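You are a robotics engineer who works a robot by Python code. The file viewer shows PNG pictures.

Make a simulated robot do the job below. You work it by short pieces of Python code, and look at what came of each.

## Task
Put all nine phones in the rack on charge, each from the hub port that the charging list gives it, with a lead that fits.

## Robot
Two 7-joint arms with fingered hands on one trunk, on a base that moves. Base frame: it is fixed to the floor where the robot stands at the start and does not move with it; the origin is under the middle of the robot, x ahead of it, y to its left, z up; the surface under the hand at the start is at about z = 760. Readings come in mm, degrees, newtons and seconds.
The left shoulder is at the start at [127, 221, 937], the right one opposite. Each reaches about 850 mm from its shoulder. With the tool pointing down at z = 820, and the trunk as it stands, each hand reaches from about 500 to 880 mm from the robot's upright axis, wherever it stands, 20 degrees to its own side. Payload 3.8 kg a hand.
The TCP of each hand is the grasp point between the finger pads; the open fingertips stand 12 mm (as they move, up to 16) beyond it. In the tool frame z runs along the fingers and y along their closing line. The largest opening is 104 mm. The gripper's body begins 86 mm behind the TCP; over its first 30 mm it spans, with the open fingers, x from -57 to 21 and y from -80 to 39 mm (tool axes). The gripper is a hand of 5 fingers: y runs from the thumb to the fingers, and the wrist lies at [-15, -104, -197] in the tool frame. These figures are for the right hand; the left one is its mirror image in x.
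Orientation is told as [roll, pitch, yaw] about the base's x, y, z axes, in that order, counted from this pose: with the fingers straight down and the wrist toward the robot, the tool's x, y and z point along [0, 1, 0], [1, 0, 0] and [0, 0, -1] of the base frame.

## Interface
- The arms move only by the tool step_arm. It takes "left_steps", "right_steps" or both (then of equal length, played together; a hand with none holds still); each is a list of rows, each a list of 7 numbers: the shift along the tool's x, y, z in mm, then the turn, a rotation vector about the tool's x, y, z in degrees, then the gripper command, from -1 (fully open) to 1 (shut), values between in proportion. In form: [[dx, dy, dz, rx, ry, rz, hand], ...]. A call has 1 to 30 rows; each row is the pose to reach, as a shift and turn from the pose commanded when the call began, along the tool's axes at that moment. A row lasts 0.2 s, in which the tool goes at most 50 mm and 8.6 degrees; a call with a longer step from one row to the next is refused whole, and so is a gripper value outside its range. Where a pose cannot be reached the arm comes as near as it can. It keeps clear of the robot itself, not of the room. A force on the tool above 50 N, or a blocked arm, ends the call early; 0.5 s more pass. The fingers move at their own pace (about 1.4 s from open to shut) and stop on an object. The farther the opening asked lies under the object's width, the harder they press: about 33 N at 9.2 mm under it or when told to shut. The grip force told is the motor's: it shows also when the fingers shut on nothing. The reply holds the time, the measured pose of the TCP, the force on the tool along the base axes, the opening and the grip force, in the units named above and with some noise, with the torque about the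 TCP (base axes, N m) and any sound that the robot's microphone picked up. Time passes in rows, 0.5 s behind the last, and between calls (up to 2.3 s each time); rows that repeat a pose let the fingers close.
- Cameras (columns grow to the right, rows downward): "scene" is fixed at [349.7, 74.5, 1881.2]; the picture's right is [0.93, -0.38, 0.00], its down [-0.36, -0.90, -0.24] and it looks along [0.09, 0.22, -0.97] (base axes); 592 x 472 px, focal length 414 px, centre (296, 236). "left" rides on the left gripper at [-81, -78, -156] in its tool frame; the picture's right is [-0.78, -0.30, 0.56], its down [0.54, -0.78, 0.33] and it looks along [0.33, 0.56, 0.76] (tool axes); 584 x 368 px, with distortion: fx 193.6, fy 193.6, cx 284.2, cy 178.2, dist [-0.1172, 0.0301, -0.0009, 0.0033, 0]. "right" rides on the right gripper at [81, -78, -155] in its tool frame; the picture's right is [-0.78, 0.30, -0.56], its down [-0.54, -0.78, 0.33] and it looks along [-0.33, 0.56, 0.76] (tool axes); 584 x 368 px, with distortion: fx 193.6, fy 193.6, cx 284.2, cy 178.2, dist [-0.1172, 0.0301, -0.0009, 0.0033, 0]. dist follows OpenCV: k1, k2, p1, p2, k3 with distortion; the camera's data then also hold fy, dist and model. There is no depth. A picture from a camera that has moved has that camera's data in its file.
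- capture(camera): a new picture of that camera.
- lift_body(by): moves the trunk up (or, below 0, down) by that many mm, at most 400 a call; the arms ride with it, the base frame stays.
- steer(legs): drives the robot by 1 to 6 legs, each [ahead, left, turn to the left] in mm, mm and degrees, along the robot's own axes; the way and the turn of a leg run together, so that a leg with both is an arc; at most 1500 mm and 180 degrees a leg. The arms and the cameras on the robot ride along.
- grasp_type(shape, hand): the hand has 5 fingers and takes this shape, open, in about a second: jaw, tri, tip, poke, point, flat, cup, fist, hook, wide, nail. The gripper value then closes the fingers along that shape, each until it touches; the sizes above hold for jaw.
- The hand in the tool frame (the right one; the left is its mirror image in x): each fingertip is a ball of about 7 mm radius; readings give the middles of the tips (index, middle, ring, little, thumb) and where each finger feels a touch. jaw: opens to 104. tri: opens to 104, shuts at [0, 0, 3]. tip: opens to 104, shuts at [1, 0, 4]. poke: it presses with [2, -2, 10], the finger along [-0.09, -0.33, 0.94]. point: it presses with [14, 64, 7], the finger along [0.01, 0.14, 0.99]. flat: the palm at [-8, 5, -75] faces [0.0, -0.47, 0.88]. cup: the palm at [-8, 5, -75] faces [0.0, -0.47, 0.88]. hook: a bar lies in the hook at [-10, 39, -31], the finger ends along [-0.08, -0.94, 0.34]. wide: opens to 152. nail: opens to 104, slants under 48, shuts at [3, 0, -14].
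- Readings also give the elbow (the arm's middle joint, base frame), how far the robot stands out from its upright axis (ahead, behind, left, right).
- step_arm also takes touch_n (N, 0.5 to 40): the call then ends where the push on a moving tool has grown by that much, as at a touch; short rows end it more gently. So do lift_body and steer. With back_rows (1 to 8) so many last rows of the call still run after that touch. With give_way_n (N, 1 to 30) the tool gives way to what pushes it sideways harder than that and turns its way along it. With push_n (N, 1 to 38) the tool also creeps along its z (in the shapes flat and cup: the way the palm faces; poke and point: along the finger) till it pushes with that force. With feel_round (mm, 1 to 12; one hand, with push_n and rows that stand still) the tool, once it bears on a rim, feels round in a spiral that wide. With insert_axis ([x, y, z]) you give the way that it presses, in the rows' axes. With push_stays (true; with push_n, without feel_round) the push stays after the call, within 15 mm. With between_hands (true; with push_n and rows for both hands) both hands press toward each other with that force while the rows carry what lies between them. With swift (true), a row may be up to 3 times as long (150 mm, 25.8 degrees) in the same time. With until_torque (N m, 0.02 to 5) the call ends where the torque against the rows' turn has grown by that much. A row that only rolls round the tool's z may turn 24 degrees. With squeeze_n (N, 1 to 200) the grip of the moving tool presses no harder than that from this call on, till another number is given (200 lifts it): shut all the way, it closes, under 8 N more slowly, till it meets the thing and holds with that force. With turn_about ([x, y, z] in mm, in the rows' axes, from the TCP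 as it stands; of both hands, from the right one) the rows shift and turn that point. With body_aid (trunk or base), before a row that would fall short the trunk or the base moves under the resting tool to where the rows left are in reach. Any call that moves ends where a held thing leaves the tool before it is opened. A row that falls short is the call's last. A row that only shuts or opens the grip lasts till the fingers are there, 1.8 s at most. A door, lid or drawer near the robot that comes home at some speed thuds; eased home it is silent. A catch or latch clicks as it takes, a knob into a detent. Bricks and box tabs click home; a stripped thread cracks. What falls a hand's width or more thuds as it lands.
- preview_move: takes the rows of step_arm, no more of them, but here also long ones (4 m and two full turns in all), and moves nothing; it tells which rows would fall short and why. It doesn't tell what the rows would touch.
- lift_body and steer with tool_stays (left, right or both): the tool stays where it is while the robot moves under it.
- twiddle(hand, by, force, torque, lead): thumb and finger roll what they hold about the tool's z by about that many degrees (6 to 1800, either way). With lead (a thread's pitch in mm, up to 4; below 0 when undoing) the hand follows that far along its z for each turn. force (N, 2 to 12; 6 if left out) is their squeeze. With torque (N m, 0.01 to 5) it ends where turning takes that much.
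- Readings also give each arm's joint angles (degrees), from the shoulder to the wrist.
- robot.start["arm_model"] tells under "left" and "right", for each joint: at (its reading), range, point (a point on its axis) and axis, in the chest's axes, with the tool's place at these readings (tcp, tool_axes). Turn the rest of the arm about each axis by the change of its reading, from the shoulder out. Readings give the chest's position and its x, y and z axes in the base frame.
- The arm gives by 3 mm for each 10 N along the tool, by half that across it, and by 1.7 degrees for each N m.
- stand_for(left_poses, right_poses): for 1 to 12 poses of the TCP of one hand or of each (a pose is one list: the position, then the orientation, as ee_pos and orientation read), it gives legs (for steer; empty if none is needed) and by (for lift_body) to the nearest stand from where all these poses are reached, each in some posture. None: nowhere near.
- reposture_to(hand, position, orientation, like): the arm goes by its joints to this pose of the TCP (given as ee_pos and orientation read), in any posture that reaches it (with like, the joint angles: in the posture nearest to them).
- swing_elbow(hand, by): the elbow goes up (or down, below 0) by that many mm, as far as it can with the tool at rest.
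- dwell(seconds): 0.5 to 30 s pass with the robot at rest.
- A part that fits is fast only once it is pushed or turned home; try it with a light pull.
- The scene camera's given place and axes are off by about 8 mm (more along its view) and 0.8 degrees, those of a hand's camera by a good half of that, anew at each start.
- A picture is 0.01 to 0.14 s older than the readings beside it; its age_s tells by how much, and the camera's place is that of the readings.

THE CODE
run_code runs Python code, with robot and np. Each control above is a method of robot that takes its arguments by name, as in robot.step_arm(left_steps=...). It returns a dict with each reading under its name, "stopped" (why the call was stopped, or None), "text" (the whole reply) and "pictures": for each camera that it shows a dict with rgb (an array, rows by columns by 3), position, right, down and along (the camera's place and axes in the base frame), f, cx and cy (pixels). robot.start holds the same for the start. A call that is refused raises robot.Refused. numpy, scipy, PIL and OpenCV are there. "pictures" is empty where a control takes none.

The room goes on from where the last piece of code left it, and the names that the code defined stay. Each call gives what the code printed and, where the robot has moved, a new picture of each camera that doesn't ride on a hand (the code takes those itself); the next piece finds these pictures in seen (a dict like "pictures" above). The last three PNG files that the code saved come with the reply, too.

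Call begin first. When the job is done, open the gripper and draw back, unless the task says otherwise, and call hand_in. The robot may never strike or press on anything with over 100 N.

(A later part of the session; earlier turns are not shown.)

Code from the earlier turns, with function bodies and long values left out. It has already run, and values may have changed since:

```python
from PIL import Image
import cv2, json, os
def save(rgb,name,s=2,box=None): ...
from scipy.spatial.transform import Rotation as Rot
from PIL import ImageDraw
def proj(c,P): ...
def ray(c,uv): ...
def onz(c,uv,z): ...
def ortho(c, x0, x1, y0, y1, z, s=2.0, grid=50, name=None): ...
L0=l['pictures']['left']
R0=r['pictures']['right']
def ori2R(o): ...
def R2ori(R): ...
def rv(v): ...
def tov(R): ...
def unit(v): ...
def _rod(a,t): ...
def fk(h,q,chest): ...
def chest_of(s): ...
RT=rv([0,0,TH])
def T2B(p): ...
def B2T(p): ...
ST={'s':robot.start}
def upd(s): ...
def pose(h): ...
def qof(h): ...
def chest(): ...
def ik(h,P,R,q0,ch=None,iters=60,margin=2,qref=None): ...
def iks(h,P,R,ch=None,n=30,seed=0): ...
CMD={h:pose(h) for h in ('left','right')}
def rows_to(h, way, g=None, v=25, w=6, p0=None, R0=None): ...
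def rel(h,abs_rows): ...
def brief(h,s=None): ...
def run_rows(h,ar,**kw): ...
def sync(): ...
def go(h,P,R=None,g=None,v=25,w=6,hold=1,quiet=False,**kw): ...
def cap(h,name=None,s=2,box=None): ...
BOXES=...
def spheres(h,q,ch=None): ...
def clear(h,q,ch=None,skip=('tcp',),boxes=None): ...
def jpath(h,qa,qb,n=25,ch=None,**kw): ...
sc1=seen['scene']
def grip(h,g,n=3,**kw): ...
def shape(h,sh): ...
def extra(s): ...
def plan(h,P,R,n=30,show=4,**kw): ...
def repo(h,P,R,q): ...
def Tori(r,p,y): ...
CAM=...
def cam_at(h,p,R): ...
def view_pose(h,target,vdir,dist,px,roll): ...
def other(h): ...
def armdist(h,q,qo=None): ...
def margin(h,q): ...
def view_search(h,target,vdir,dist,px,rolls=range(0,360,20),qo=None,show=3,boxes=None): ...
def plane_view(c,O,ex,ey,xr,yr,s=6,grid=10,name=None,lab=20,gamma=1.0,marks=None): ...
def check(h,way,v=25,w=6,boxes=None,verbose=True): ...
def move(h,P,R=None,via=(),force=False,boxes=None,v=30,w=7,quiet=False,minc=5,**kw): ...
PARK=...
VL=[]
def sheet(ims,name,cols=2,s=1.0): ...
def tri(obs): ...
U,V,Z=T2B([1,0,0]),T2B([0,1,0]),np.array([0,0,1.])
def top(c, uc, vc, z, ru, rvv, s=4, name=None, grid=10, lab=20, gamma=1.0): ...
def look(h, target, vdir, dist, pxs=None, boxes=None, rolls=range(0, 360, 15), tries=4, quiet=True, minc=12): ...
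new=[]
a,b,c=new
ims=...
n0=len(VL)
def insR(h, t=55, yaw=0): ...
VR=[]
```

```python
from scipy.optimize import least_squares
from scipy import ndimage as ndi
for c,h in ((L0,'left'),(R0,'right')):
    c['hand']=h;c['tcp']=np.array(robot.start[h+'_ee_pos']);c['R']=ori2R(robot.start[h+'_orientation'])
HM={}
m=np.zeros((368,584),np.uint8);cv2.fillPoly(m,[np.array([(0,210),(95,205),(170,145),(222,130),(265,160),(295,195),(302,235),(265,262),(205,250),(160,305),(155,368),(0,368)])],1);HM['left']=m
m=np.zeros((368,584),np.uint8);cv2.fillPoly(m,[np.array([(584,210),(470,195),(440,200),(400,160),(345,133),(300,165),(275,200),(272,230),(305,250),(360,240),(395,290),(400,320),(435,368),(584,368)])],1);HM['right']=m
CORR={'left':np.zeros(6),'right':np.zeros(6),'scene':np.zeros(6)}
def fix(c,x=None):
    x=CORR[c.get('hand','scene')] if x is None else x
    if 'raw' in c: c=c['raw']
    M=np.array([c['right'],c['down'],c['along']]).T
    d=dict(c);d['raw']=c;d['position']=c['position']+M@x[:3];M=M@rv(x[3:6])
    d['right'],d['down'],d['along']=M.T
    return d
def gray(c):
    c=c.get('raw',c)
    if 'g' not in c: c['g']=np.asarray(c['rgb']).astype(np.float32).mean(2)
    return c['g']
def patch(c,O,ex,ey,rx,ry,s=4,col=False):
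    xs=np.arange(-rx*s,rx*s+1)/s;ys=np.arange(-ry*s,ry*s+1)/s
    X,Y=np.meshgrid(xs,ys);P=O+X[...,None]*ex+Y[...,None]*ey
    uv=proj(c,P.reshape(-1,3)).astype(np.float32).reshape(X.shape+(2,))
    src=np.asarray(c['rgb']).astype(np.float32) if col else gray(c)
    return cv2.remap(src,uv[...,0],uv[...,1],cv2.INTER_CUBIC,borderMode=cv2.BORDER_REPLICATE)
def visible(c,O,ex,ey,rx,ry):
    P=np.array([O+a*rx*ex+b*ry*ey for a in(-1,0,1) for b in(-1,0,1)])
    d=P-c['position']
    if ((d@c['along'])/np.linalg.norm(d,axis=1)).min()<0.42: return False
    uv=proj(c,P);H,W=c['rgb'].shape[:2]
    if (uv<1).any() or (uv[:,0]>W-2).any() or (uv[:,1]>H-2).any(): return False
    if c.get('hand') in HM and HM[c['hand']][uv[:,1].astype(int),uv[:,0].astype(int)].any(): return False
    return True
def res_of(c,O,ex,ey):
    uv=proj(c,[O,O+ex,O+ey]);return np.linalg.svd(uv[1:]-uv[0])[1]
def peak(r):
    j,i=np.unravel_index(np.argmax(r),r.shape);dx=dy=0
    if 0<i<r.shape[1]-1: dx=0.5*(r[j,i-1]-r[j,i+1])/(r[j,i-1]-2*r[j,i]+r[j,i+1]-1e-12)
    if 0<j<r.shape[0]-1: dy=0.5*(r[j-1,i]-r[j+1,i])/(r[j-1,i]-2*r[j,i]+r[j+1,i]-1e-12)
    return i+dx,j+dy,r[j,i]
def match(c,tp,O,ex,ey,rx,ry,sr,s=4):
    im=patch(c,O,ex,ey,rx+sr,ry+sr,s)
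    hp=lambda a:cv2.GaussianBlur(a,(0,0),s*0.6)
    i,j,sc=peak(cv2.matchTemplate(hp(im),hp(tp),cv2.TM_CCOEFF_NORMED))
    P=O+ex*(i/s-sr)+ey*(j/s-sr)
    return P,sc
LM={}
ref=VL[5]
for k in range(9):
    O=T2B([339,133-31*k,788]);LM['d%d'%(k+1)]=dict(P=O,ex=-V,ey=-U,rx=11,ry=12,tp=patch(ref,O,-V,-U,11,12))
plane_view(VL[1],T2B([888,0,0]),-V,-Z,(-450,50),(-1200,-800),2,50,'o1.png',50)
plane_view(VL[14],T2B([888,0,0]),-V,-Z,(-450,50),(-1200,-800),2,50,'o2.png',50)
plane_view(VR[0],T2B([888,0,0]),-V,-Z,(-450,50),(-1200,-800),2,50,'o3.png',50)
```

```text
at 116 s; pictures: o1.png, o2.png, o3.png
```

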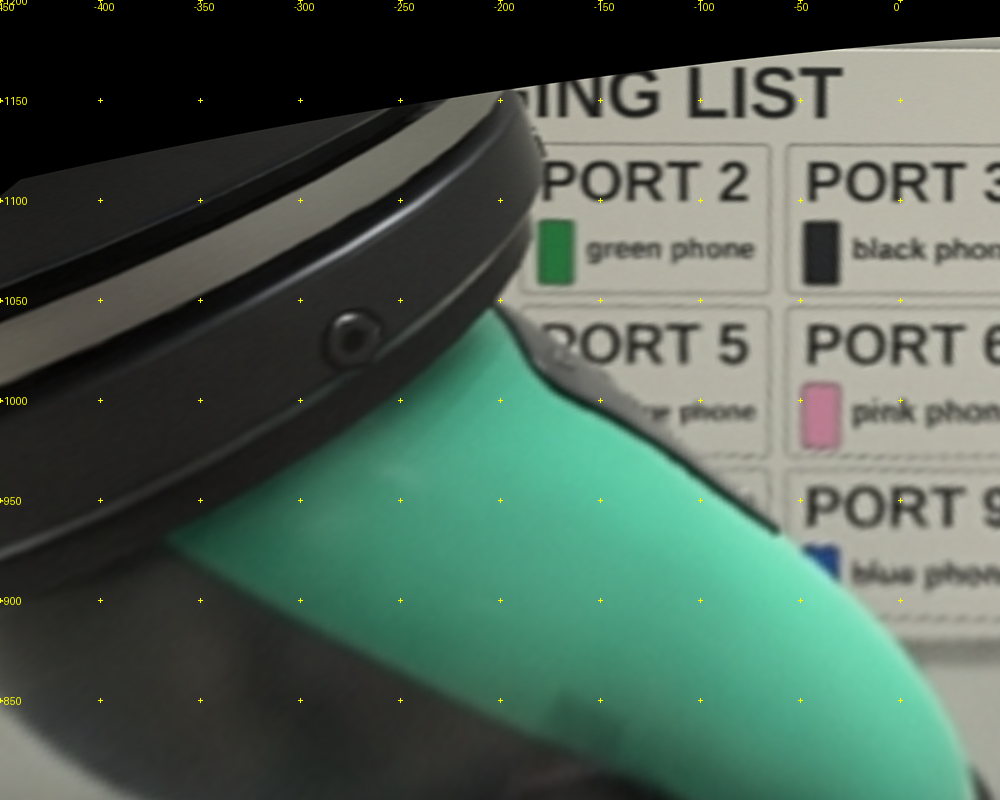

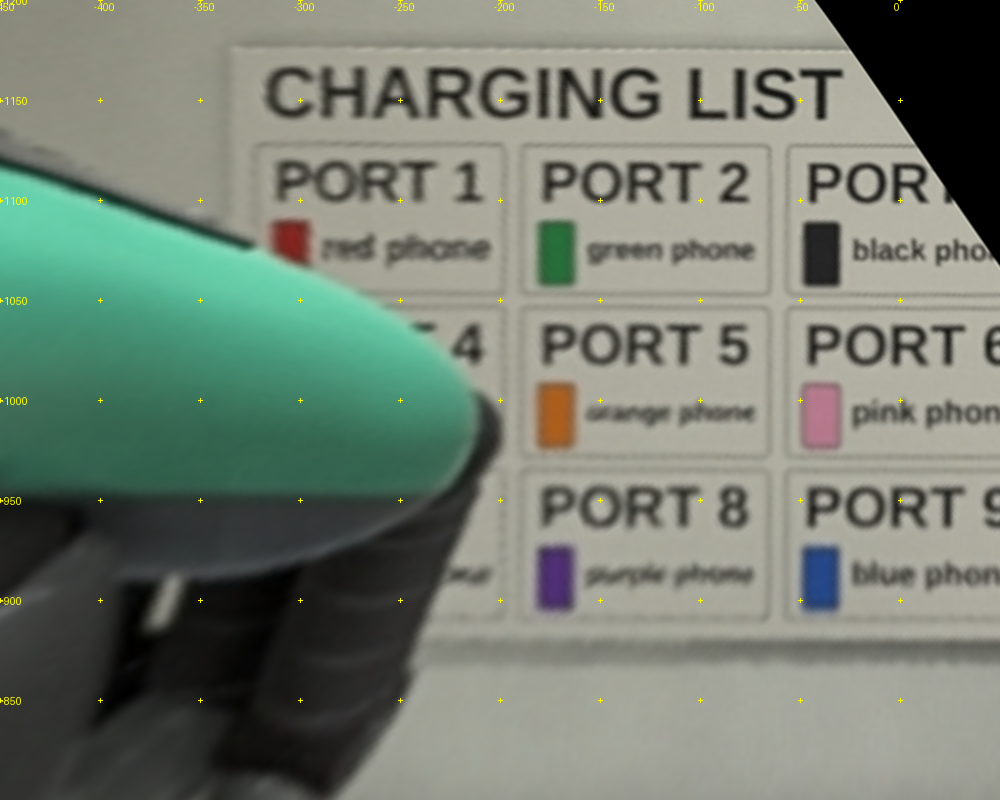

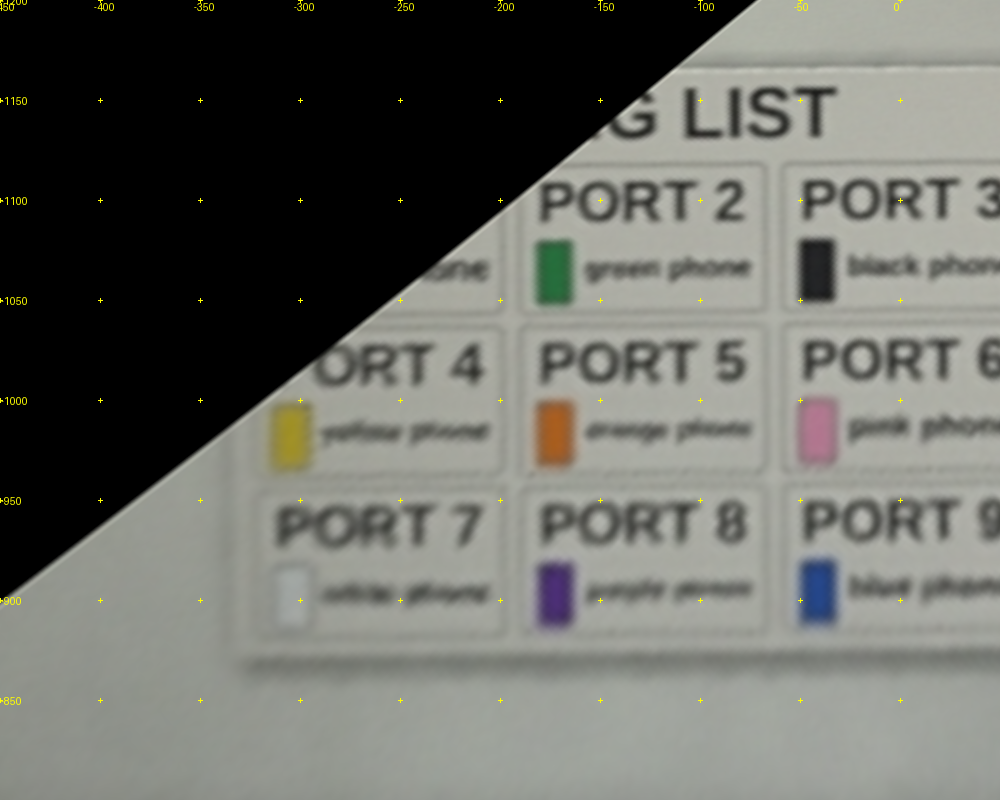

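```python
for k,(v,z,rf) in enumerate([(220,1110,VL[14]),(170,1090,VL[14]),(88,1110,VL[14]),(170,1010,VL[14]),(88,1028,VL[14]),(38,1010,VL[14]),(170,930,VL[14]),(88,945,VL[14]),(38,930,VL[14]),(38,1090,VL[14]),(290,1150,VL[14])]):
    O=T2B([888,v,z]);LM['w%d'%k]=dict(P=O,ex=-V,ey=-Z,rx=22,ry=22,tp=patch(rf,O,-V,-Z,22,22,2),s=2)
views=VL+VR+[L0,R0]
sc1=dict(sc1);sc1['hand']='scene'
def collect(sr=12,thr=0.75):
    ob=[]
    for i,c0 in enumerate(views):
        c=fix(c0)
        for k,L in LM.items():
            if not visible(c,L['P'],L['ex'],L['ey'],L['rx'],L['ry']): continue
            rs=res_of(c,L['P'],L['ex'],L['ey'])
            if rs[1]*L['rx']<3.0: continue
            P,sc=match(c,L['tp'],L['P'],L['ex'],L['ey'],L['rx'],L['ry'],sr,L.get('s',4))
            if sc>thr: ob.append((i,k,proj(c,P)[0],sc))
    return ob
def BA(ob):
    keys=sorted(set(o[1] for o in ob));ki={k:i for i,k in enumerate(keys)}
    byv={}
    for o in ob: byv.setdefault(o[0],[]).append(o)
    def f(x):
        r=[];X=x[12:].reshape(-1,3)
        for i,os_ in byv.items():
            c=views[i];c=fix(c,x[:6] if c['hand']=='left' else x[6:12])
            r.append((proj(c,X[[ki[o[1]] for o in os_]])-np.array([o[2] for o in os_])).ravel())
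        r.append(x[:12]*np.array([.02]*3+[.2]*3+[.02]*3+[.2]*3));r.append((X-X0).ravel()*0.002)
        return np.concatenate(r)
    X0=np.array([LM[k]['P'] for k in keys])
    x0=np.r_[CORR['left'],CORR['right'],X0.ravel()]
    r=least_squares(f,x0,loss='soft_l1',f_scale=0.3)
    CORR['left']=r.x[:6];CORR['right']=r.x[6:12]
    for k in keys: LM[k]['P']=r.x[12:].reshape(-1,3)[ki[k]]
    e=r.fun[:2*len(ob)].reshape(-1,2);print('n',len(ob),'med',np.median(np.linalg.norm(e,axis=1)).round(3),'L',CORR['left'].round(2),'R',CORR['right'].round(2))
    k=0;out=[]
    for i,os_ in byv.items():
        ee=e[k:k+len(os_)];k+=len(os_);out.append((i,len(os_),np.median(ee,0).round(2).tolist(),round(float(np.median(np.linalg.norm(ee,axis=1))),2)))
    return out
out=BA(collect(14));out=BA(collect(5));out=BA(collect(3,0.8))
for o in out: print(o)
for k,L in LM.items(): print(k,B2T(L['P']).round(2))
```

```text
n 237 med 0.379 L [ 3.09  3.67  4.75  0.06  0.05 -0.28] R [ -2.92   3.67 -10.34   0.17  -0.13   0.27]
n 251 med 0.391 L [ 2.85  3.8   4.42  0.07  0.05 -0.27] R [ -2.96   3.65 -10.83   0.17  -0.13   0.3 ]
n 251 med 0.39 L [ 2.85  3.79  4.41  0.07  0.05 -0.27] R [ -2.96   3.65 -10.83   0.17  -0.13   0.3 ]
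(0, 15, [-0.04, -0.56], 0.56)
(1, 12, [0.36, 0.12], 0.39)
(2, 19, [-0.01, 0.04], 0.61)
(3, 9, [0.18, 0.01], 0.18)
(4, 14, [-0.05, -0.37], 0.56)
(5, 9, [-0.05, 0.15], 0.24)
(6, 2, [-1.63, 2.3], 2.82)
(9, 9, [0.62, -0.53], 0.79)
(10, 18, [0.07, 0.37], 0.39)
(11, 12, [-0.57, -0.03], 0.62)
(12, 5, [-0.13, 0.7], 0.71)
(14, 10, [0.41, 0.36], 0.61)
(15, 4, [-0.43, -0.31], 0.54)
(16, 17, [0.12, 0.21], 0.25)
(17, 18, [0.04, 0.31], 0.37)
(18, 12, [0.07, -0.07], 0.15)
(19, 15, [0.46, -0.31], 0.6)
(20, 6, [-0.41, -0.05], 0.41)
(21, 7, [0.54, -0.13], 0.55)
(22, 11, [-0.08, 0.03], 0.18)
(23, 11, [-0.15, -0.07], 0.21)
(24, 1, [-0.67, -0.59], 0.89)
(25, 10, [-0.14, -0.16], 0.21)
(26, 1, [0.64, 0.05], 0.64)
(27, 4, [-0.35, -0.74], 0.8)
d1 [341.14 128.92 795.31]
d2 [341.25  98.78 795.91]
d3 [341.05  69.26 795.79]
d4 [341.15  39.25 795.87]
d5 [341.29   9.44 795.85]
d6 [341.22 -20.41 795.8 ]
d7 [341.13 -50.22 795.96]
d8 [341.32 -80.26 795.97]
d9 [ 341.35 -110.08  795.99]
w0 [ 887.41  225.71 1103.  ]
w1 [ 888.59  175.64 1083.21]
w2 [ 890.68   93.21 1103.74]
w3 [ 889.73  175.97 1001.94]
w4 [ 890.83   93.12 1020.28]
w5 [ 892.08   42.25 1002.19]
w6 [890.91 175.72 920.58]
w7 [890.62  92.91 936.21]
w8 [891.86  42.35 920.75]
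w9 [ 892.02   42.63 1083.6 ]
w10 [ 891.82  299.58 1142.84]
at 116 s; pictures: none, as the robot has not moved
```

```python
for i,c in enumerate(views):
    h=c['hand'];t=c['R'].T@(c['position']-c['tcp']);M=c['R'].T@np.array([c['right'],c['down'],c['along']]).T
    print(i,h,(t-CAM[h][0]).round(2),tov(CAM[h][1].T@M).round(2),c['age_s'])
move('right',T2B([470,-100,1010]),Tori(0,5,35))
for k in range(4):
    c=fix(cap('right'));d=[]
    for kk in ('d2','d5','d8'):
        L=LM[kk];P,sc=match(c,L['tp'],L['P'],L['ex'],L['ey'],L['rx'],L['ry'],4);d.append(B2T(P-L['P'])[:2].round(2))
    print(c['raw']['position'],c['raw']['along'],c['age_s'],ST['s']['right_ee_pos'],d)
    upd(robot.dwell(seconds=1.0))
```

```text
0 left [ 0.11 -0.03 -0.29] [ 0.08 -0.21  0.02] 0.048
1 left [-0.74  0.39 -0.87] [-0.06 -0.28  0.02] 0.039
2 left [-0.2  -0.12  0.39] [ 0.14 -0.29 -0.07] 0.028
3 left [-0.27 -1.85  0.02] [ 0.26 -0.17  0.06] 0.021
4 left [0.4  0.21 0.67] [ 0.06 -0.25  0.25] 0.051
5 left [-0.19 -1.35 -0.82] [ 0.02 -0.22  0.04] 0.046
6 left [-1.45  0.02  0.58] [ 0.11 -0.21  0.08] 0.038
7 left [-1.54  0.19  0.12] [ 0.13 -0.18  0.24] 0.03
8 left [-0.46  0.26  0.87] [ 0.14 -0.16  0.14] 0.031
9 left [-0.02 -1.3  -0.49] [ 0.02 -0.23  0.03] 0.039
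10 left [-1.13 -1.17 -1.57] [ 0.07 -0.29  0.16] 0.028
11 left [-1.66 -1.93 -0.3 ] [ 0.07 -0.15  0.08] 0.035
12 left [-0.29  0.23 -0.6 ] [ 0.12 -0.1   0.12] 0.047
13 left [-1.5  -1.88  0.31] [ 0.04 -0.15  0.05] 0.025
14 left [-0.05  0.79 -0.44] [ 0.03 -0.2   0.17] 0.031
15 left [-0.99 -0.37  0.88] [ 0.   -0.14  0.29] 0.041
16 right [ 0.06  1.19 -1.4 ] [ 0.04 -0.29 -0.02] 0.049
17 right [ 1.05  1.72 -1.44] [-0.04 -0.27 -0.07] 0.043
18 right [-0.54  1.91 -1.15] [ 0.02 -0.14 -0.01] 0.033
19 right [0.36 0.8  1.32] [-0.13 -0.06  0.12] 0.043
20 right [ 1.48  1.43 -0.24] [-0.05 -0.1   0.03] 0.023
21 right [-0.56  0.92 -0.98] [-0.02 -0.27 -0.16] 0.038
22 right [-0.39  2.21 -0.1 ] [-0.1  -0.18  0.01] 0.044
23 right [0.39 1.6  0.2 ] [-0.07 -0.14  0.1 ] 0.034
24 right [ 0.72  1.71 -0.98] [-0.08 -0.05 -0.01] 0.046
25 right [-0.42  1.78 -0.72] [-0.11 -0.28 -0.02] 0.04
26 left [0. 0. 0.] [-0.  0. -0.] 0.035
27 right [0. 0. 0.] [ 0. -0.  0.] 0.038
right T [ 472.   -99.5 1010.9] ori [0.1, 5.0, 45.5] F [ 0.2 -0.1  0.3] gap 12.8 gf 0.1 q [ 66  20 -51  84  52 -81  12] elb [ 179. -374. 1109.] stop None
[ 379.6   -0.8 1172.6] [ 0.5787  0.1155 -0.8073] 0.032 [482.2, -11.8, 1010.9] [array([ 0.87, -1.23]), array([ 1.03, -1.01]), array([ 1.05, -0.63])]
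[ 379.7   -1.1 1172.5] [ 0.5786  0.1151 -0.8075] 0.037 [482.2, -12.2, 1010.8] [array([ 0.82, -1.32]), array([ 0.99, -1.04]), array([ 1.  , -0.63])]
[ 379.6   -1.1 1172.5] [ 0.5786  0.1151 -0.8075] 0.042 [482.1, -12.1, 1010.8] [array([ 0.77, -1.31]), array([ 0.92, -1.01]), array([ 0.94, -0.6 ])]
[ 379.6   -1.1 1172.5] [ 0.5786  0.1151 -0.8074] 0.046 [482.2, -12.1, 1010.8] [array([ 0.78, -1.31]), array([ 0.93, -1.  ]), array([ 0.93, -0.58])]
at 122 s; pictures: scene
```

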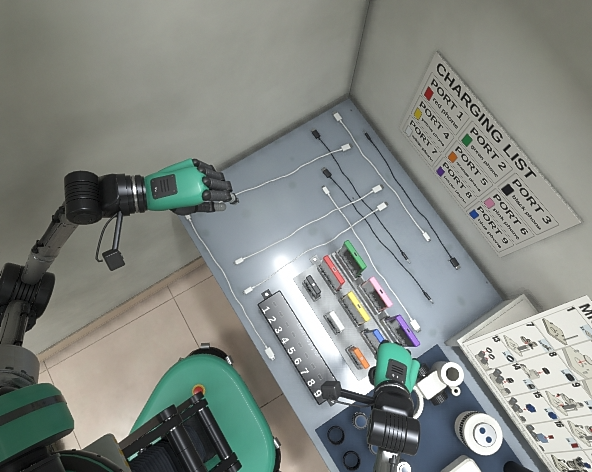

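```python
ob=collect(3,0.8)
def BA2(ob,mode,intr=False,perview=0):
    keys=sorted(set(o[1] for o in ob));ki={k:i for i,k in enumerate(keys)}
    byv={}
    for o in ob: byv.setdefault(o[0],[]).append(o)
    def base(c):
        if mode=='given': return c
        d=dict(c);e=cam_at(c['hand'],c['tcp'],c['R']);d.update(e);return d
    B={i:base(views[i]) for i in byv}
    def f(x):
        r=[];X=x[22:].reshape(-1,3)
        for i,os_ in byv.items():
            c=B[i];l=c['hand']=='left';c=fix(c,x[:6] if l else x[6:12])
            k=x[12:17] if l else x[17:22]
            c['f']=c['f']*(1+k[0]/100);c['cx']+=k[1];c['cy']+=k[2];c['dist']=c['dist']+np.array([k[3]/100,k[4]/100,0,0,0])
            r.append((proj(c,X[[ki[o[1]] for o in os_]])-np.array([o[2] for o in os_])).ravel())
        r.append(x[:12]*np.array([.02]*3+[.2]*3+[.02]*3+[.2]*3));r.append((X-X0).ravel()*0.002);r.append(x[12:22]*(0.05 if intr else 50))
        return np.concatenate(r)
    X0=np.array([LM[k]['P'] for k in keys])
    r=least_squares(f,np.r_[CORR['left'],CORR['right'],np.zeros(10),X0.ravel()],loss='soft_l1',f_scale=0.3)
    e=r.fun[:2*len(ob)].reshape(-1,2);print(mode,intr,'med',np.median(np.linalg.norm(e,axis=1)).round(3),'cost',round(r.cost,1),r.x[:22].round(2))
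    X=r.x[22:].reshape(-1,3);print(B2T(X[[0,4,8,10,17]]).round(1).tolist())
    k=0;out=[]
    for i,os_ in byv.items():
        ee=e[k:k+len(os_)];k+=len(os_);out.append(round(float(np.median(np.linalg.norm(ee,axis=1))),2))
    print(out)
    return r
for mode in ('given','tcp'):
    for intr in (False,True): r=BA2(ob,mode,intr)
```

```text
given False med 0.392 cost 21.7 [  2.86   3.8    4.46   0.07   0.05  -0.27  -2.97   3.66 -10.82   0.17  -0.13   0.31  -0.    -0.    -0.    -0.    -0.     0.    -0.    -0.    -0.    -0.  ]
[[341.1, 128.9, 795.3], [341.3, 9.4, 795.9], [341.3, -110.1, 796.0], [888.7, 175.6, 1083.2], [890.6, 92.9, 936.2]]
[0.57, 0.39, 0.59, 0.19, 0.57, 0.24, 2.8, 0.79, 0.38, 0.62, 0.71, 0.6, 0.53, 0.25, 0.37, 0.14, 0.59, 0.41, 0.54, 0.18, 0.21, 0.86, 0.21, 0.64, 0.8]
given True med 0.303 cost 16.1 [  2.52   3.85   5.79   0.18  -0.02  -0.24  -3.83   3.42 -11.83   0.19  -0.08   0.33  -0.73  -0.53  -0.27   0.26  -0.12   0.24  -0.43  -0.2   -0.05  -0.  ]
[[341.3, 128.6, 795.8], [341.2, 9.5, 795.6], [341.1, -110.4, 795.4], [890.6, 176.0, 1083.7], [892.3, 92.7, 936.1]]
[0.58, 0.2, 0.32, 0.13, 0.48, 0.17, 2.67, 0.52, 0.18, 0.34, 0.47, 0.46, 0.39, 0.21, 0.39, 0.2, 0.47, 0.31, 0.38, 0.21, 0.19, 0.66, 0.38, 0.55, 1.0]
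tcp False med 0.384 cost 21.8 [  4.69   3.55   3.1    0.18  -0.36  -0.18  -2.84   2.79 -11.28   0.11  -0.21   0.35  -0.    -0.     0.     0.     0.     0.    -0.    -0.    -0.    -0.  ]
[[341.3, 127.8, 795.4], [341.1, 8.6, 795.9], [341.1, -111.0, 796.0], [891.8, 175.8, 1083.9], [892.4, 92.2, 936.1]]
[1.03, 0.38, 0.17, 0.57, 0.25, 0.57, 1.4, 0.22, 0.58, 0.23, 0.16, 0.31, 0.48, 0.25, 0.49, 1.11, 0.62, 0.54, 0.36, 0.43, 0.46, 0.32, 0.1, 1.06, 0.65]
tcp True med 0.36 cost 18.9 [ 3.77  4.2   3.34 -0.01 -0.43 -0.18 -3.35  2.59 -9.55  0.24 -0.28  0.39 -0.32 -0.71  0.96  0.24 -0.09  0.01 -0.5  -0.5  -0.66  0.15]
[[341.1, 127.8, 796.4], [341.0, 8.9, 796.3], [341.1, -110.7, 796.0], [892.1, 176.1, 1084.0], [893.7, 92.3, 935.7]]
[0.9, 0.23, 0.31, 0.46, 0.31, 0.71, 0.25, 0.25, 0.49, 0.3, 0.25, 0.29, 0.41, 0.17, 0.62, 0.76, 0.32, 0.49, 0.16, 0.41, 0.37, 0.55, 0.18, 0.97, 0.7]
at 122 s; pictures: none, as the robot has not moved
```

```python
PH={'red':(527,107,912),'green':(587,107,937),'yellow':(527,7,912),'blue':(527,-93,912),'pink':(587,7,937),'purple':(587,-93,937),'black':(472,107,865),'white':(472,7,865),'orange':(472,-93,865)}
PH={k:T2B(v) for k,v in PH.items()}
def best_views(P,n=6):
    o=[]
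    for i,c0 in enumerate(views):
        c=fix(c0)
        if not visible(c,P,-V,-U,12,6): continue
        el=unit(c['position']-P)[2]
        if el<0.45: continue
        o.append((res_of(c,P,-V,-U)[1],i))
    o.sort(reverse=True);return [i for r,i in o[:n]]
def montage(keys):
    ims=[]
    for k in keys:
        bv=best_views(PH[k],8)
        for j in range(8):
            if j<len(bv):
                im=plane_view(fix(views[bv[j]]),PH[k],-V,-U,(-20,20),(-14,14),5,10,None,1000);ImageDraw.Draw(im).text((2,126),'%s %d'%(k,bv[j]),fill=(0,255,255))
            else: im=Image.new('RGB',(200,140))
            ims.append(im)
    sheet(ims,'o1.png',8)
montage(list(PH))
```

```text
at 122 s; pictures: o1.png
```

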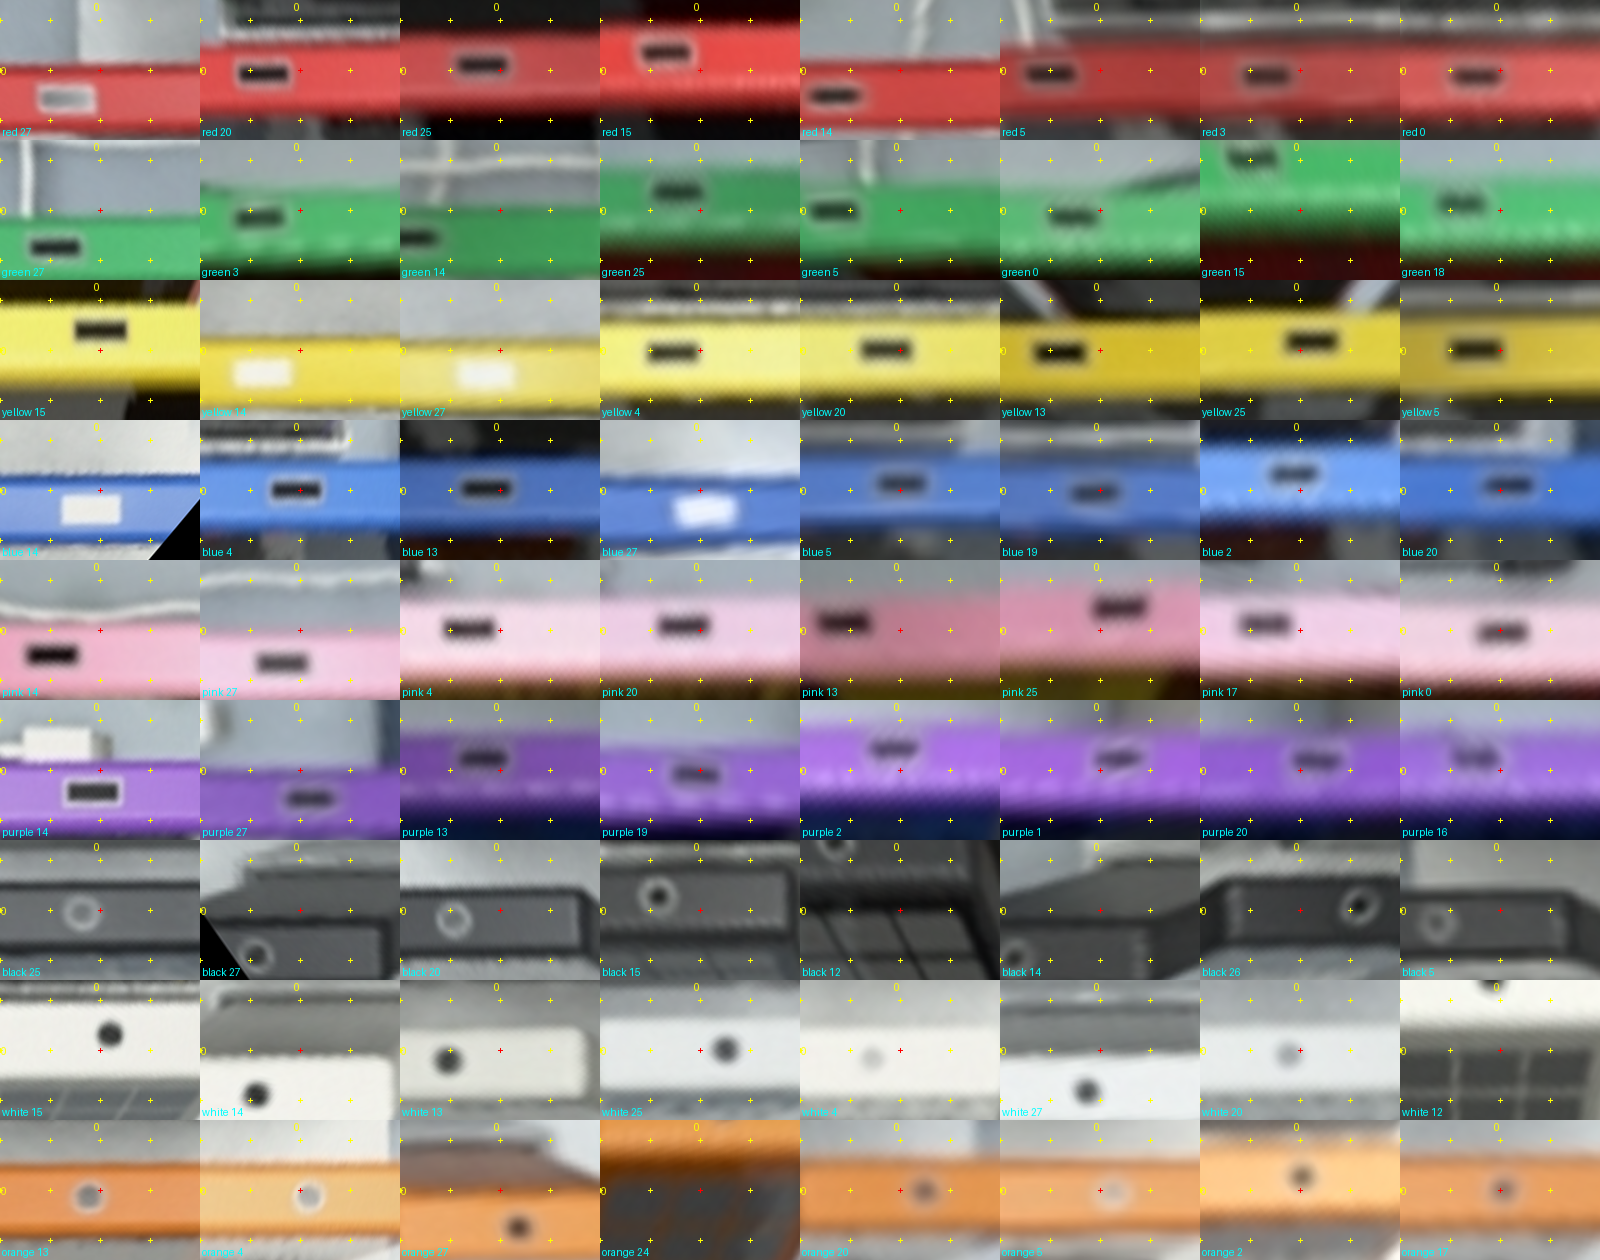

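```python
picks={'red':[(66,99),(263,74),(483,65),(666,52),(835,96),(1050,74),(1266,76),(1477,77)],
'green':[(55,247),(259,218),None,(677,191),(834,211),(1073,217),(1252,158),(1461,203)],
'yellow':[(101,331),(263,373),(485,375),(672,353),(886,350),(1060,353),(1311,341),(1476,349)],
'blue':[(91,510),(296,490),(486,489),(705,511),(902,484),(1094,493),(1294,474),(1509,486)],
'pink':[(52,655),(282,663),(469,629),(683,626),(844,623),(1120,607),(1265,624),(1503,632)],
'purple':[(92,792),(309,799),(483,759),(696,775),(894,749),(1118,759),(1316,761),(1475,758)],
'black':[(81,913),(255,956),(454,919),(658,896),None,(1014,959),(1359,905),(1437,923)],
'white':[(110,1034),(256,1095),(448,1061),(725,1049),(872,1058),(1087,1091),(1288,1055),None],
'orange':[(89,1197),(309,1197),(518,1227),None,(924,1191),(1113,1193),(1301,1177),(1503,1189)]}
PH0=dict(PH);SOB={}
for r_,k in enumerate(PH0):
    bv=best_views(PH0[k],8);o=[]
    for j,pk in enumerate(picks[k]):
        if pk is None: continue
        c=fix(views[bv[j]]);Pp=PH0[k]-V*((pk[0]-200*j)/5-20)-U*((pk[1]-140*r_)/5-14)
        o.append((c,proj(c,Pp)[0]))
    P,e=tri(o);PH[k]=P;SOB[k]=o;print(k,B2T(P).round(1),e)
ims=[top(fix(c),365,9,795.8,15,140,5) for c in (VL[0],VL[1],VL[5],VL[4],VL[10],VL[11],VR[0],VR[4],VR[7])]
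sheet(ims,'o1.png',1)
```

```text
red [521.5 110.5 923.2] [1.3, 0.5, 1.1, 1.2, 0.7, 0.7, 0.4, 0.5]
green [576.9 111.2 950.9] [1.3, 0.2, 1.1, 1.0, 0.5, 1.0, 0.3]
yellow [522.   10.3 923.1] [1.7, 1.0, 0.6, 1.4, 0.3, 1.0, 1.0, 0.7]
blue [522.9 -89.9 923.1] [0.9, 2.3, 1.2, 0.5, 0.7, 0.4, 0.8, 0.2]
pink [577.1  10.9 951.8] [0.8, 0.8, 1.1, 0.2, 1.1, 1.0, 0.6, 0.4]
purple [578.  -89.2 951.7] [0.8, 0.4, 1.3, 0.7, 0.5, 0.7, 0.1, 0.5]
black [466.4 109.7 886.1] [0.4, 1.3, 0.6, 1.2, 0.8, 1.0, 0.7]
white [466.9   9.8 885.1] [1.1, 1.2, 1.3, 1.1, 1.5, 0.7, 0.4]
orange [468.  -90.3 885. ] [1.9, 2.4, 0.5, 0.2, 0.3, 0.6, 0.5]
at 122 s; pictures: o1.png
```

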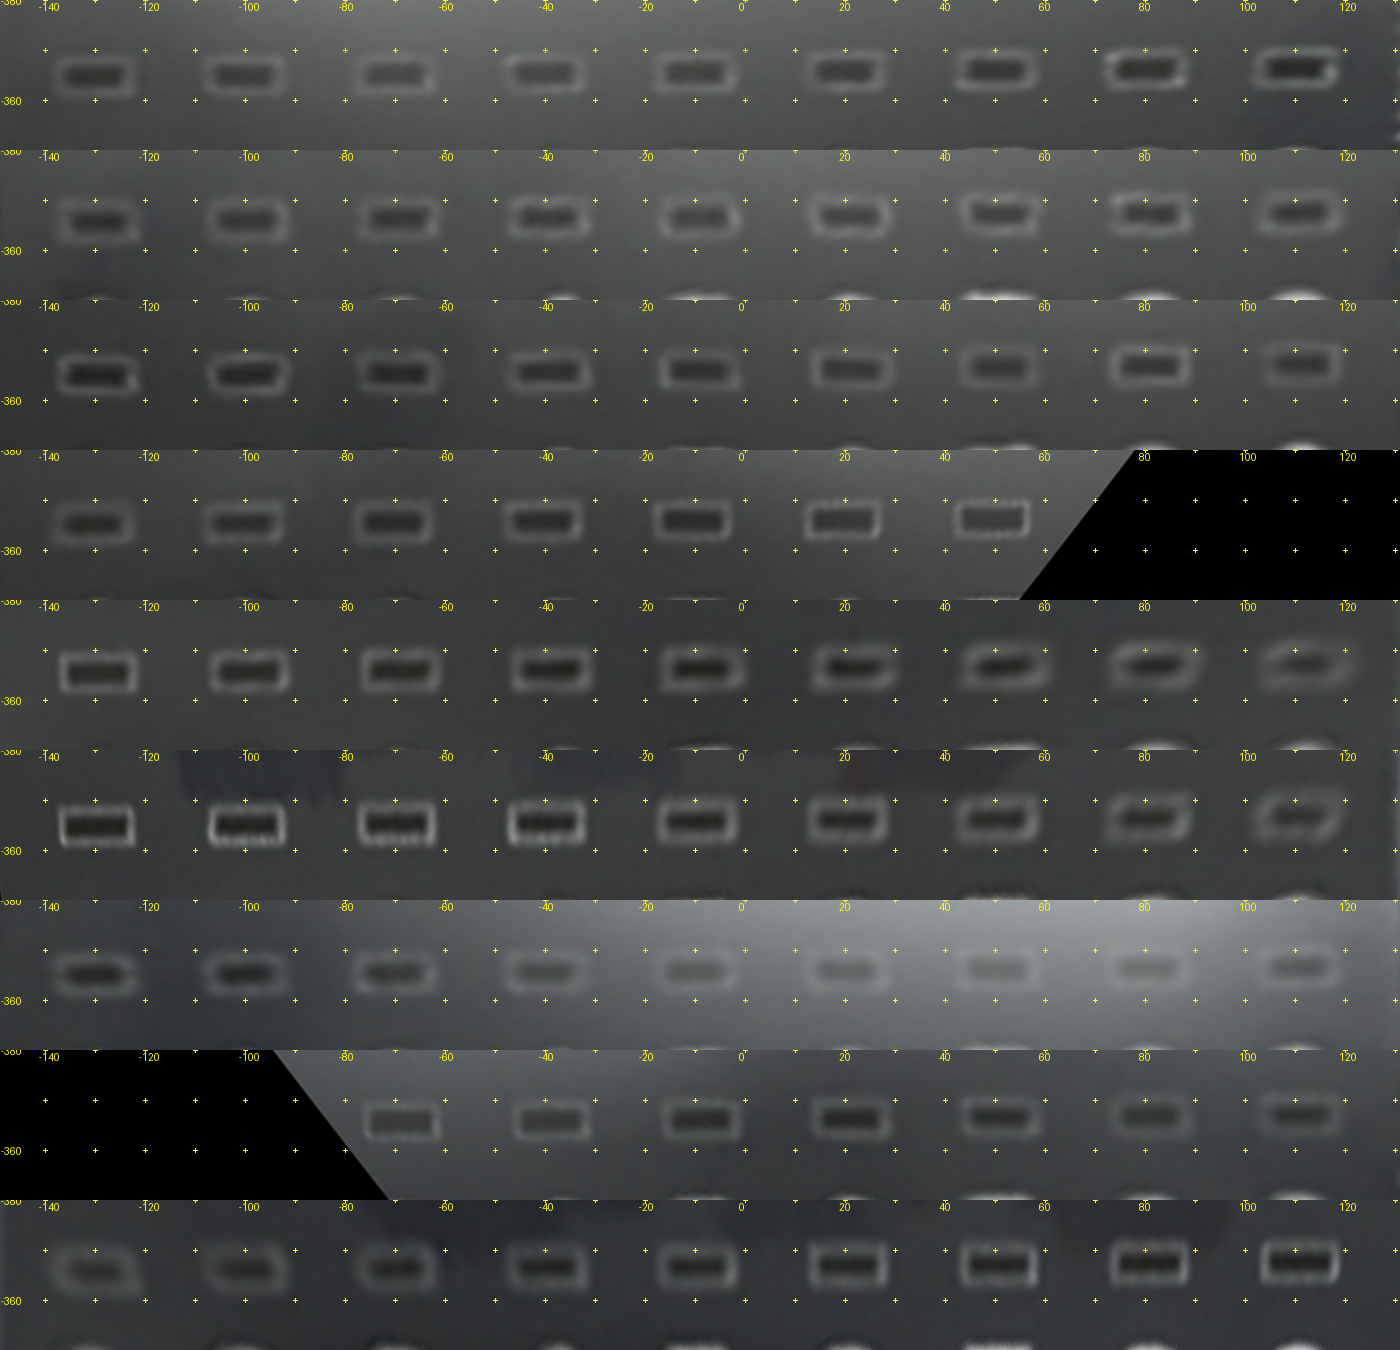

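```python
HUB={k:T2B([365.3+0.2*(k-1),129.7-30*(k-1),795.8]) for k in range(1,10)}
for k,(i,j) in dict(black=(0,0),white=(0,1),orange=(0,2),red=(1,0),yellow=(1,1),blue=(1,2),green=(2,0),pink=(2,1),purple=(2,2)).items():
    PH[k]=T2B([467.1+55.1*i+0.66*(j-1),9.8+0.45*i-100.1*(j-1),[885.3,923.1,951.5][i]])
LIST={1:'red',2:'green',3:'black',4:'yellow',5:'orange',6:'pink',7:'white',8:'purple',9:'blue'}
del BOXES['rack']
BOXES['row1']=([455,-120,760],[480,140,888]);BOXES['row2']=([512,-132,760],[532,152,925]);BOXES['row3']=([567,-132,760],[588,152,954]);BOXES['rackbase']=([432,-145,760],[605,165,800])
BOXES['hub']=([326,-135,760],[400,155,797])
# rigid camera-in-tool, mean over the views, with the correction
for h in ('left','right'):
    cs=[fix(c) for c in views if c['hand']==h]
    t=np.mean([c['R'].T@(c['position']-c['tcp']) for c in cs],0)
    M=Rot.from_matrix([c['R'].T@np.array([c['right'],c['down'],c['along']]).T for c in cs]).mean().as_matrix()
    CAM[h]=(t,M);print(h,t.round(1))
move('right',T2B([330,-300,1080]),rv(T2B([0,-40,0]))@rv([0,0,40])@Tori(0,0,0))
move('left',T2B([420,360,860]),Tori(0,0,0))
grip('left',0.45,2)
c=fix(cap('left'));top(c,420,300,764,160,200,3,'o1.png',20)
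go('left',T2B([420,360,785]))
s=go('left',T2B([420,360,760]),v=1.5,touch_n=2.5);print(s['left_fingertips'])
s=upd(robot.dwell(seconds=1));brief('left')
sync();go('left',T2B([420,360,830]))
```

```text
left [ -80.   -78.7 -149.1]
right [  86.   -87.  -161.2]
  NOT MOVED
  check 9 rows ikerr 7.3 margin 0 (100.0, 'h2-row3') arm 330 q [ 46. 103. -54. 144.  13. -18.  54.] | right hand would fall short: row 9 (row 9: joint 4 at its end (1 is at the shoulder); short by 10.0 mm and 2.0 degrees; the last pose is in reach with the trunk moved by 50.0 mm; with body_aid the robot looks for a place from which the rows are in reach)
left T [421.1 359.2 859.8] ori [0.2, -0.1, 10.5] F [ 0.4 -0.3 -0.2] gap 13.8 gf 0.0 q [ 14  46  -3  89  46 -61   1] elb [ -13.  359. 1033.] stop None
left T [421.8 359.7 784.3] ori [0.1, -0.1, 10.5] F [0.3 0.  0.3] gap 26.6 gf 0.0 q [ 14  42  -6  79  44 -51  -4] elb [ -10.  339. 1013.] stop None
  >> left_touch: [-, -, -, -, [-3.6, -25.8, 11.6]] | stopped in row 12 (left hand): the force on the tool changed by as much as was asked; the commanded pose now lies on the row's line, as far along as the tool got
  !! short/stop stopped in row 12 (left hand): the force on the tool changed by as much as was asked; the commanded pose now lies on the row's line, as far along as the tool got 12.7 0.2
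left T [421.1 359.4 772.6] ori [0.2, -0.1, 10.5] F [ 0.1 -1.   0.4] gap 26.9 gf 0.0 q [ 15  41  -7  77  44 -49  -5] elb [  -6.  335. 1012.] stop stopped in row 12 (left hand): the force on the tool changed by as much as was asked; the commanded pose now lies on the row's line, as far along as the tool got
[[-0.7, 21.6, 3.5], [9.6, -4.5, -46.4], [24.7, -6.8, -55.5], [36.9, -8.0, -61.2], [0.0, -22.3, 3.0]]
left T [420.5 360.1 772.3] ori [0.2, -0.1, 10.5] F [-0.1 -0.   0.9] gap 27.7 gf 0.0 q [ 14  41  -7  77  44 -49  -5] elb [  -7.  334. 1015.] stop None
left T [419.1 361.6 830.2] ori [0.2, -0.1, 10.5] F [-0.9  0.3 -0.7] gap 27.8 gf 0.0 q [ 13  45  -4  86  45 -57  -1] elb [ -14.  352. 1024.] stop None
at 132 s; pictures: scene, o1.png
```

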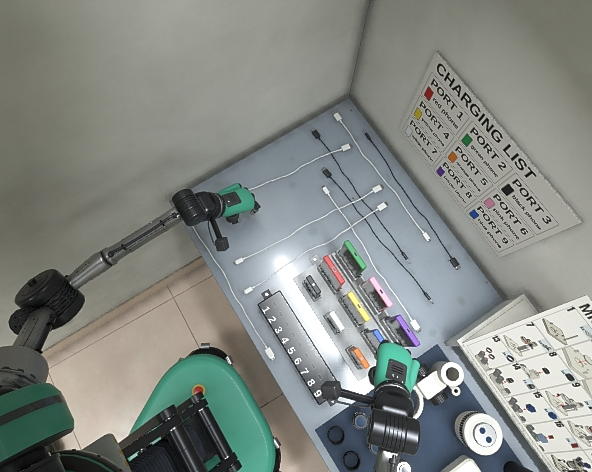

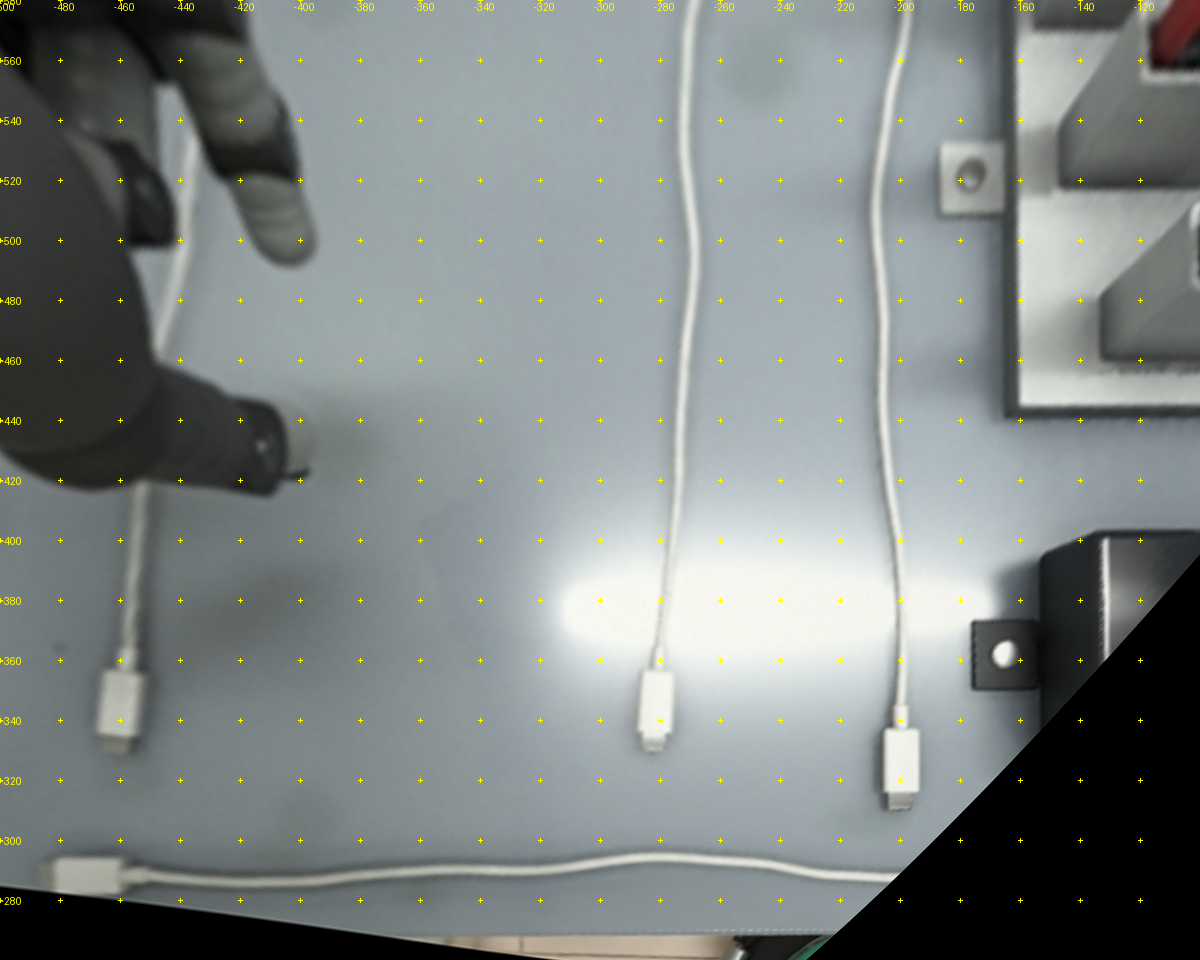

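```python
ZT=760.9
from scipy.optimize import minimize
from scipy.spatial import ConvexHull
PLUG={'C':dict(L=21.,W=11.5,T=6.5,sl=6.5,sw=8.3,st=2.6),'A':dict(L=24.,W=16.,T=8.,sl=11.,sw=12.,st=4.5),'B':dict(L=22.,W=8.,T=8.,sl=9.,sw=3.5,st=3.5,round=True)}
def boxpts(x0,x1,w,t,rnd=False):
    if rnd:
        a=np.linspace(0,2*np.pi,12,endpoint=False);return np.array([[x,w/2*np.cos(b),t/2*np.sin(b)] for x in(x0,x1) for b in a])
    return np.array([[x,a*w/2,b*t/2] for x in(x0,x1) for a in(-1,1) for b in(-1,1)])
def plugparts(D): return boxpts(-D['L'],0,D['W'],D['T'],D.get('round')),boxpts(0,D['sl'],D['sw'],D['st'],D.get('round'))
def hull(c,pts,O,M):
    uv=proj(c,O+pts@M.T);return uv[ConvexHull(uv).vertices]
def flatM(yaw): return RT@rv([0,0,yaw])
def zoom(c,P,r=28,s=8,plugs=(),pts=(),gamma=1.0,name=None,up=None):
    # enlarged crop about the 3D point P (r in mm), with overlays
    u0=proj(c,P)[0];vd=unit(P-c['position'])
    ey=-(Z if up is None else up);ey=ey-vd*(ey@vd)
    if np.linalg.norm(ey)<0.2: ey=-U-vd*(-U@vd)
    ey=unit(ey);ex=np.cross(ey,vd)
    im=plane_view(c,P,ex,ey,(-r,r),(-r,r),s,0,None,gamma=gamma);d=ImageDraw.Draw(im)
    def pp(X):
        X=np.atleast_2d(X)-c['position'];t=((P-c['position'])@vd)/(X@vd);Y=c['position']+X*t[:,None]-P
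        return np.stack([(Y@ex+r)*s,(Y@ey+r)*s],-1)
    for D,O,M in plugs:
        for part,col in zip(plugparts(D),((255,0,0),(0,255,0))):
            uv=pp(O+part@M.T);hh=uv[ConvexHull(uv).vertices];d.line([tuple(a) for a in np.vstack([hh,hh[:1]])],fill=col)
    for X in pts:
        X=np.atleast_2d(X);uv=pp(X)
        if len(X)==1: a,b=uv[0];d.line([(a-5,b),(a+5,b)],fill=(0,255,255));d.line([(a,b-5),(a,b+5)],fill=(0,255,255))
        else: d.line([tuple(a) for a in uv],fill=(0,255,255))
    im.zinfo=(c,P,ex,ey,r,s)
    if name: im.save(name)
    return im
def unzoom(im,xy):
    c,P,ex,ey,r,s=im.zinfo;return c,proj(c,P+ex*(xy[0]/s-r)+ey*(xy[1]/s-r))[0]
def fimg(c):
    c=c.get('raw',c)
    if 'fi' not in c: c['fi']=cv2.GaussianBlur(np.asarray(c['rgb']).astype(np.float32),(0,0),0.5)
    return c['fi']
def samp(c,uv):
    I=fimg(c);return np.stack([ndi.map_coordinates(I[...,k],[uv[:,1],uv[:,0]],order=1,mode='nearest') for k in range(3)],-1)
def edge_score(c,D,O,M,sign=1,dl=0.9,mask=None):
    hh=hull(c,plugparts(D)[0],O,M);a=hh;b=np.roll(hh,-1,0);L=np.linalg.norm(b-a,axis=1)
    cum=np.r_[0,np.cumsum(L)];t=(np.arange(80)+.5)/80*cum[-1];k=np.searchsorted(cum,t)-1
    dv=(b-a)[k]/L[k,None];p=a[k]+dv*(t-cum[k])[:,None];n=np.stack([dv[:,1],-dv[:,0]],-1)
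    if ((p-hh.mean(0))*n).sum()<0:n=-n
    dd=samp(c,p-n*dl)-samp(c,p+n*dl)
    g=sign*(dd.mean(1)+(1.0*(dd[:,0]-dd[:,2]) if sign>0 else 0))
    g=np.sign(g)*np.sqrt(np.abs(g)+4)-2*np.sign(g)
    if mask is not None: g=g*mask(p)
    return g.mean()
def fit_flat(cs,typ,uv0,yaw0,sign=1,sr=6,D=None):
    D=D or PLUG[typ];z=ZT+D['T']/2
    def f(x,dl=0.9): 
        M=flatM(x[2]*3);O=T2B([x[0],x[1],z])+M[:,0]*D['L']/2
        return -sum(edge_score(c,D,O,M,sign,dl) for c in cs)/len(cs)
    g=[(f([uv0[0]+a,uv0[1]+b,(yaw0+y)/3],1.8),[uv0[0]+a,uv0[1]+b,(yaw0+y)/3]) for a in np.arange(-sr,sr+1,2) for b in np.arange(-sr,sr+1,2) for y in (-10,0,10)]
    g.sort(key=lambda a:a[0])
    r=min((minimize(f,x0,method='Nelder-Mead',options=dict(xatol=.03,fatol=1e-3,initial_simplex=np.array(x0)+np.vstack([np.zeros(3),np.eye(3)]))) for _,x0 in g[:3]),key=lambda r:r.fun)
    M=flatM(r.x[2]*3);O=T2B([r.x[0],r.x[1],z])+M[:,0]*D['L']/2
    print('  fit',typ,'centre',r.x[:2].round(1),'yaw',round(r.x[2]*3,1),'score',round(-r.fun,2))
    return O,M
ims=[]
for cc in (c,fix(VL[7]),fix(VL[9]),fix(VL[15])):
    O,M=fit_flat([cc],'C',(346,281),180);ims.append(zoom(cc,O-M[:,0]*8,25,7,[(PLUG['C'],O,M)]))
for cc in (fix(VL[4]),fix(VL[11]),fix(VL[10]),fix(VR[7])):
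    O,M=fit_flat([cc],'A',(290,38),-90,sr=8);ims.append(zoom(cc,O-M[:,0]*8,25,7,[(PLUG['A'],O,M)]))
sheet(ims,'o1.png',4)
```

```text
fit C centre [345.4 281.2] yaw 175.3 score 4.02
  fit C centre [344.7 282.1] yaw 177.1 score 4.17
  fit C centre [343.9 286. ] yaw 175.9 score 1.87
  fit C centre [345.3 283.3] yaw 173.7 score 5.03
  fit A centre [290.3  36.1] yaw -90.1 score 4.72
  fit A centre [292.4  34.2] yaw -89.4 score 3.74
  fit A centre [291.8  31.5] yaw -86.8 score 3.57
  fit A centre [293.9  28.7] yaw -85.3 score 3.08
at 132 s; pictures: o1.png
```

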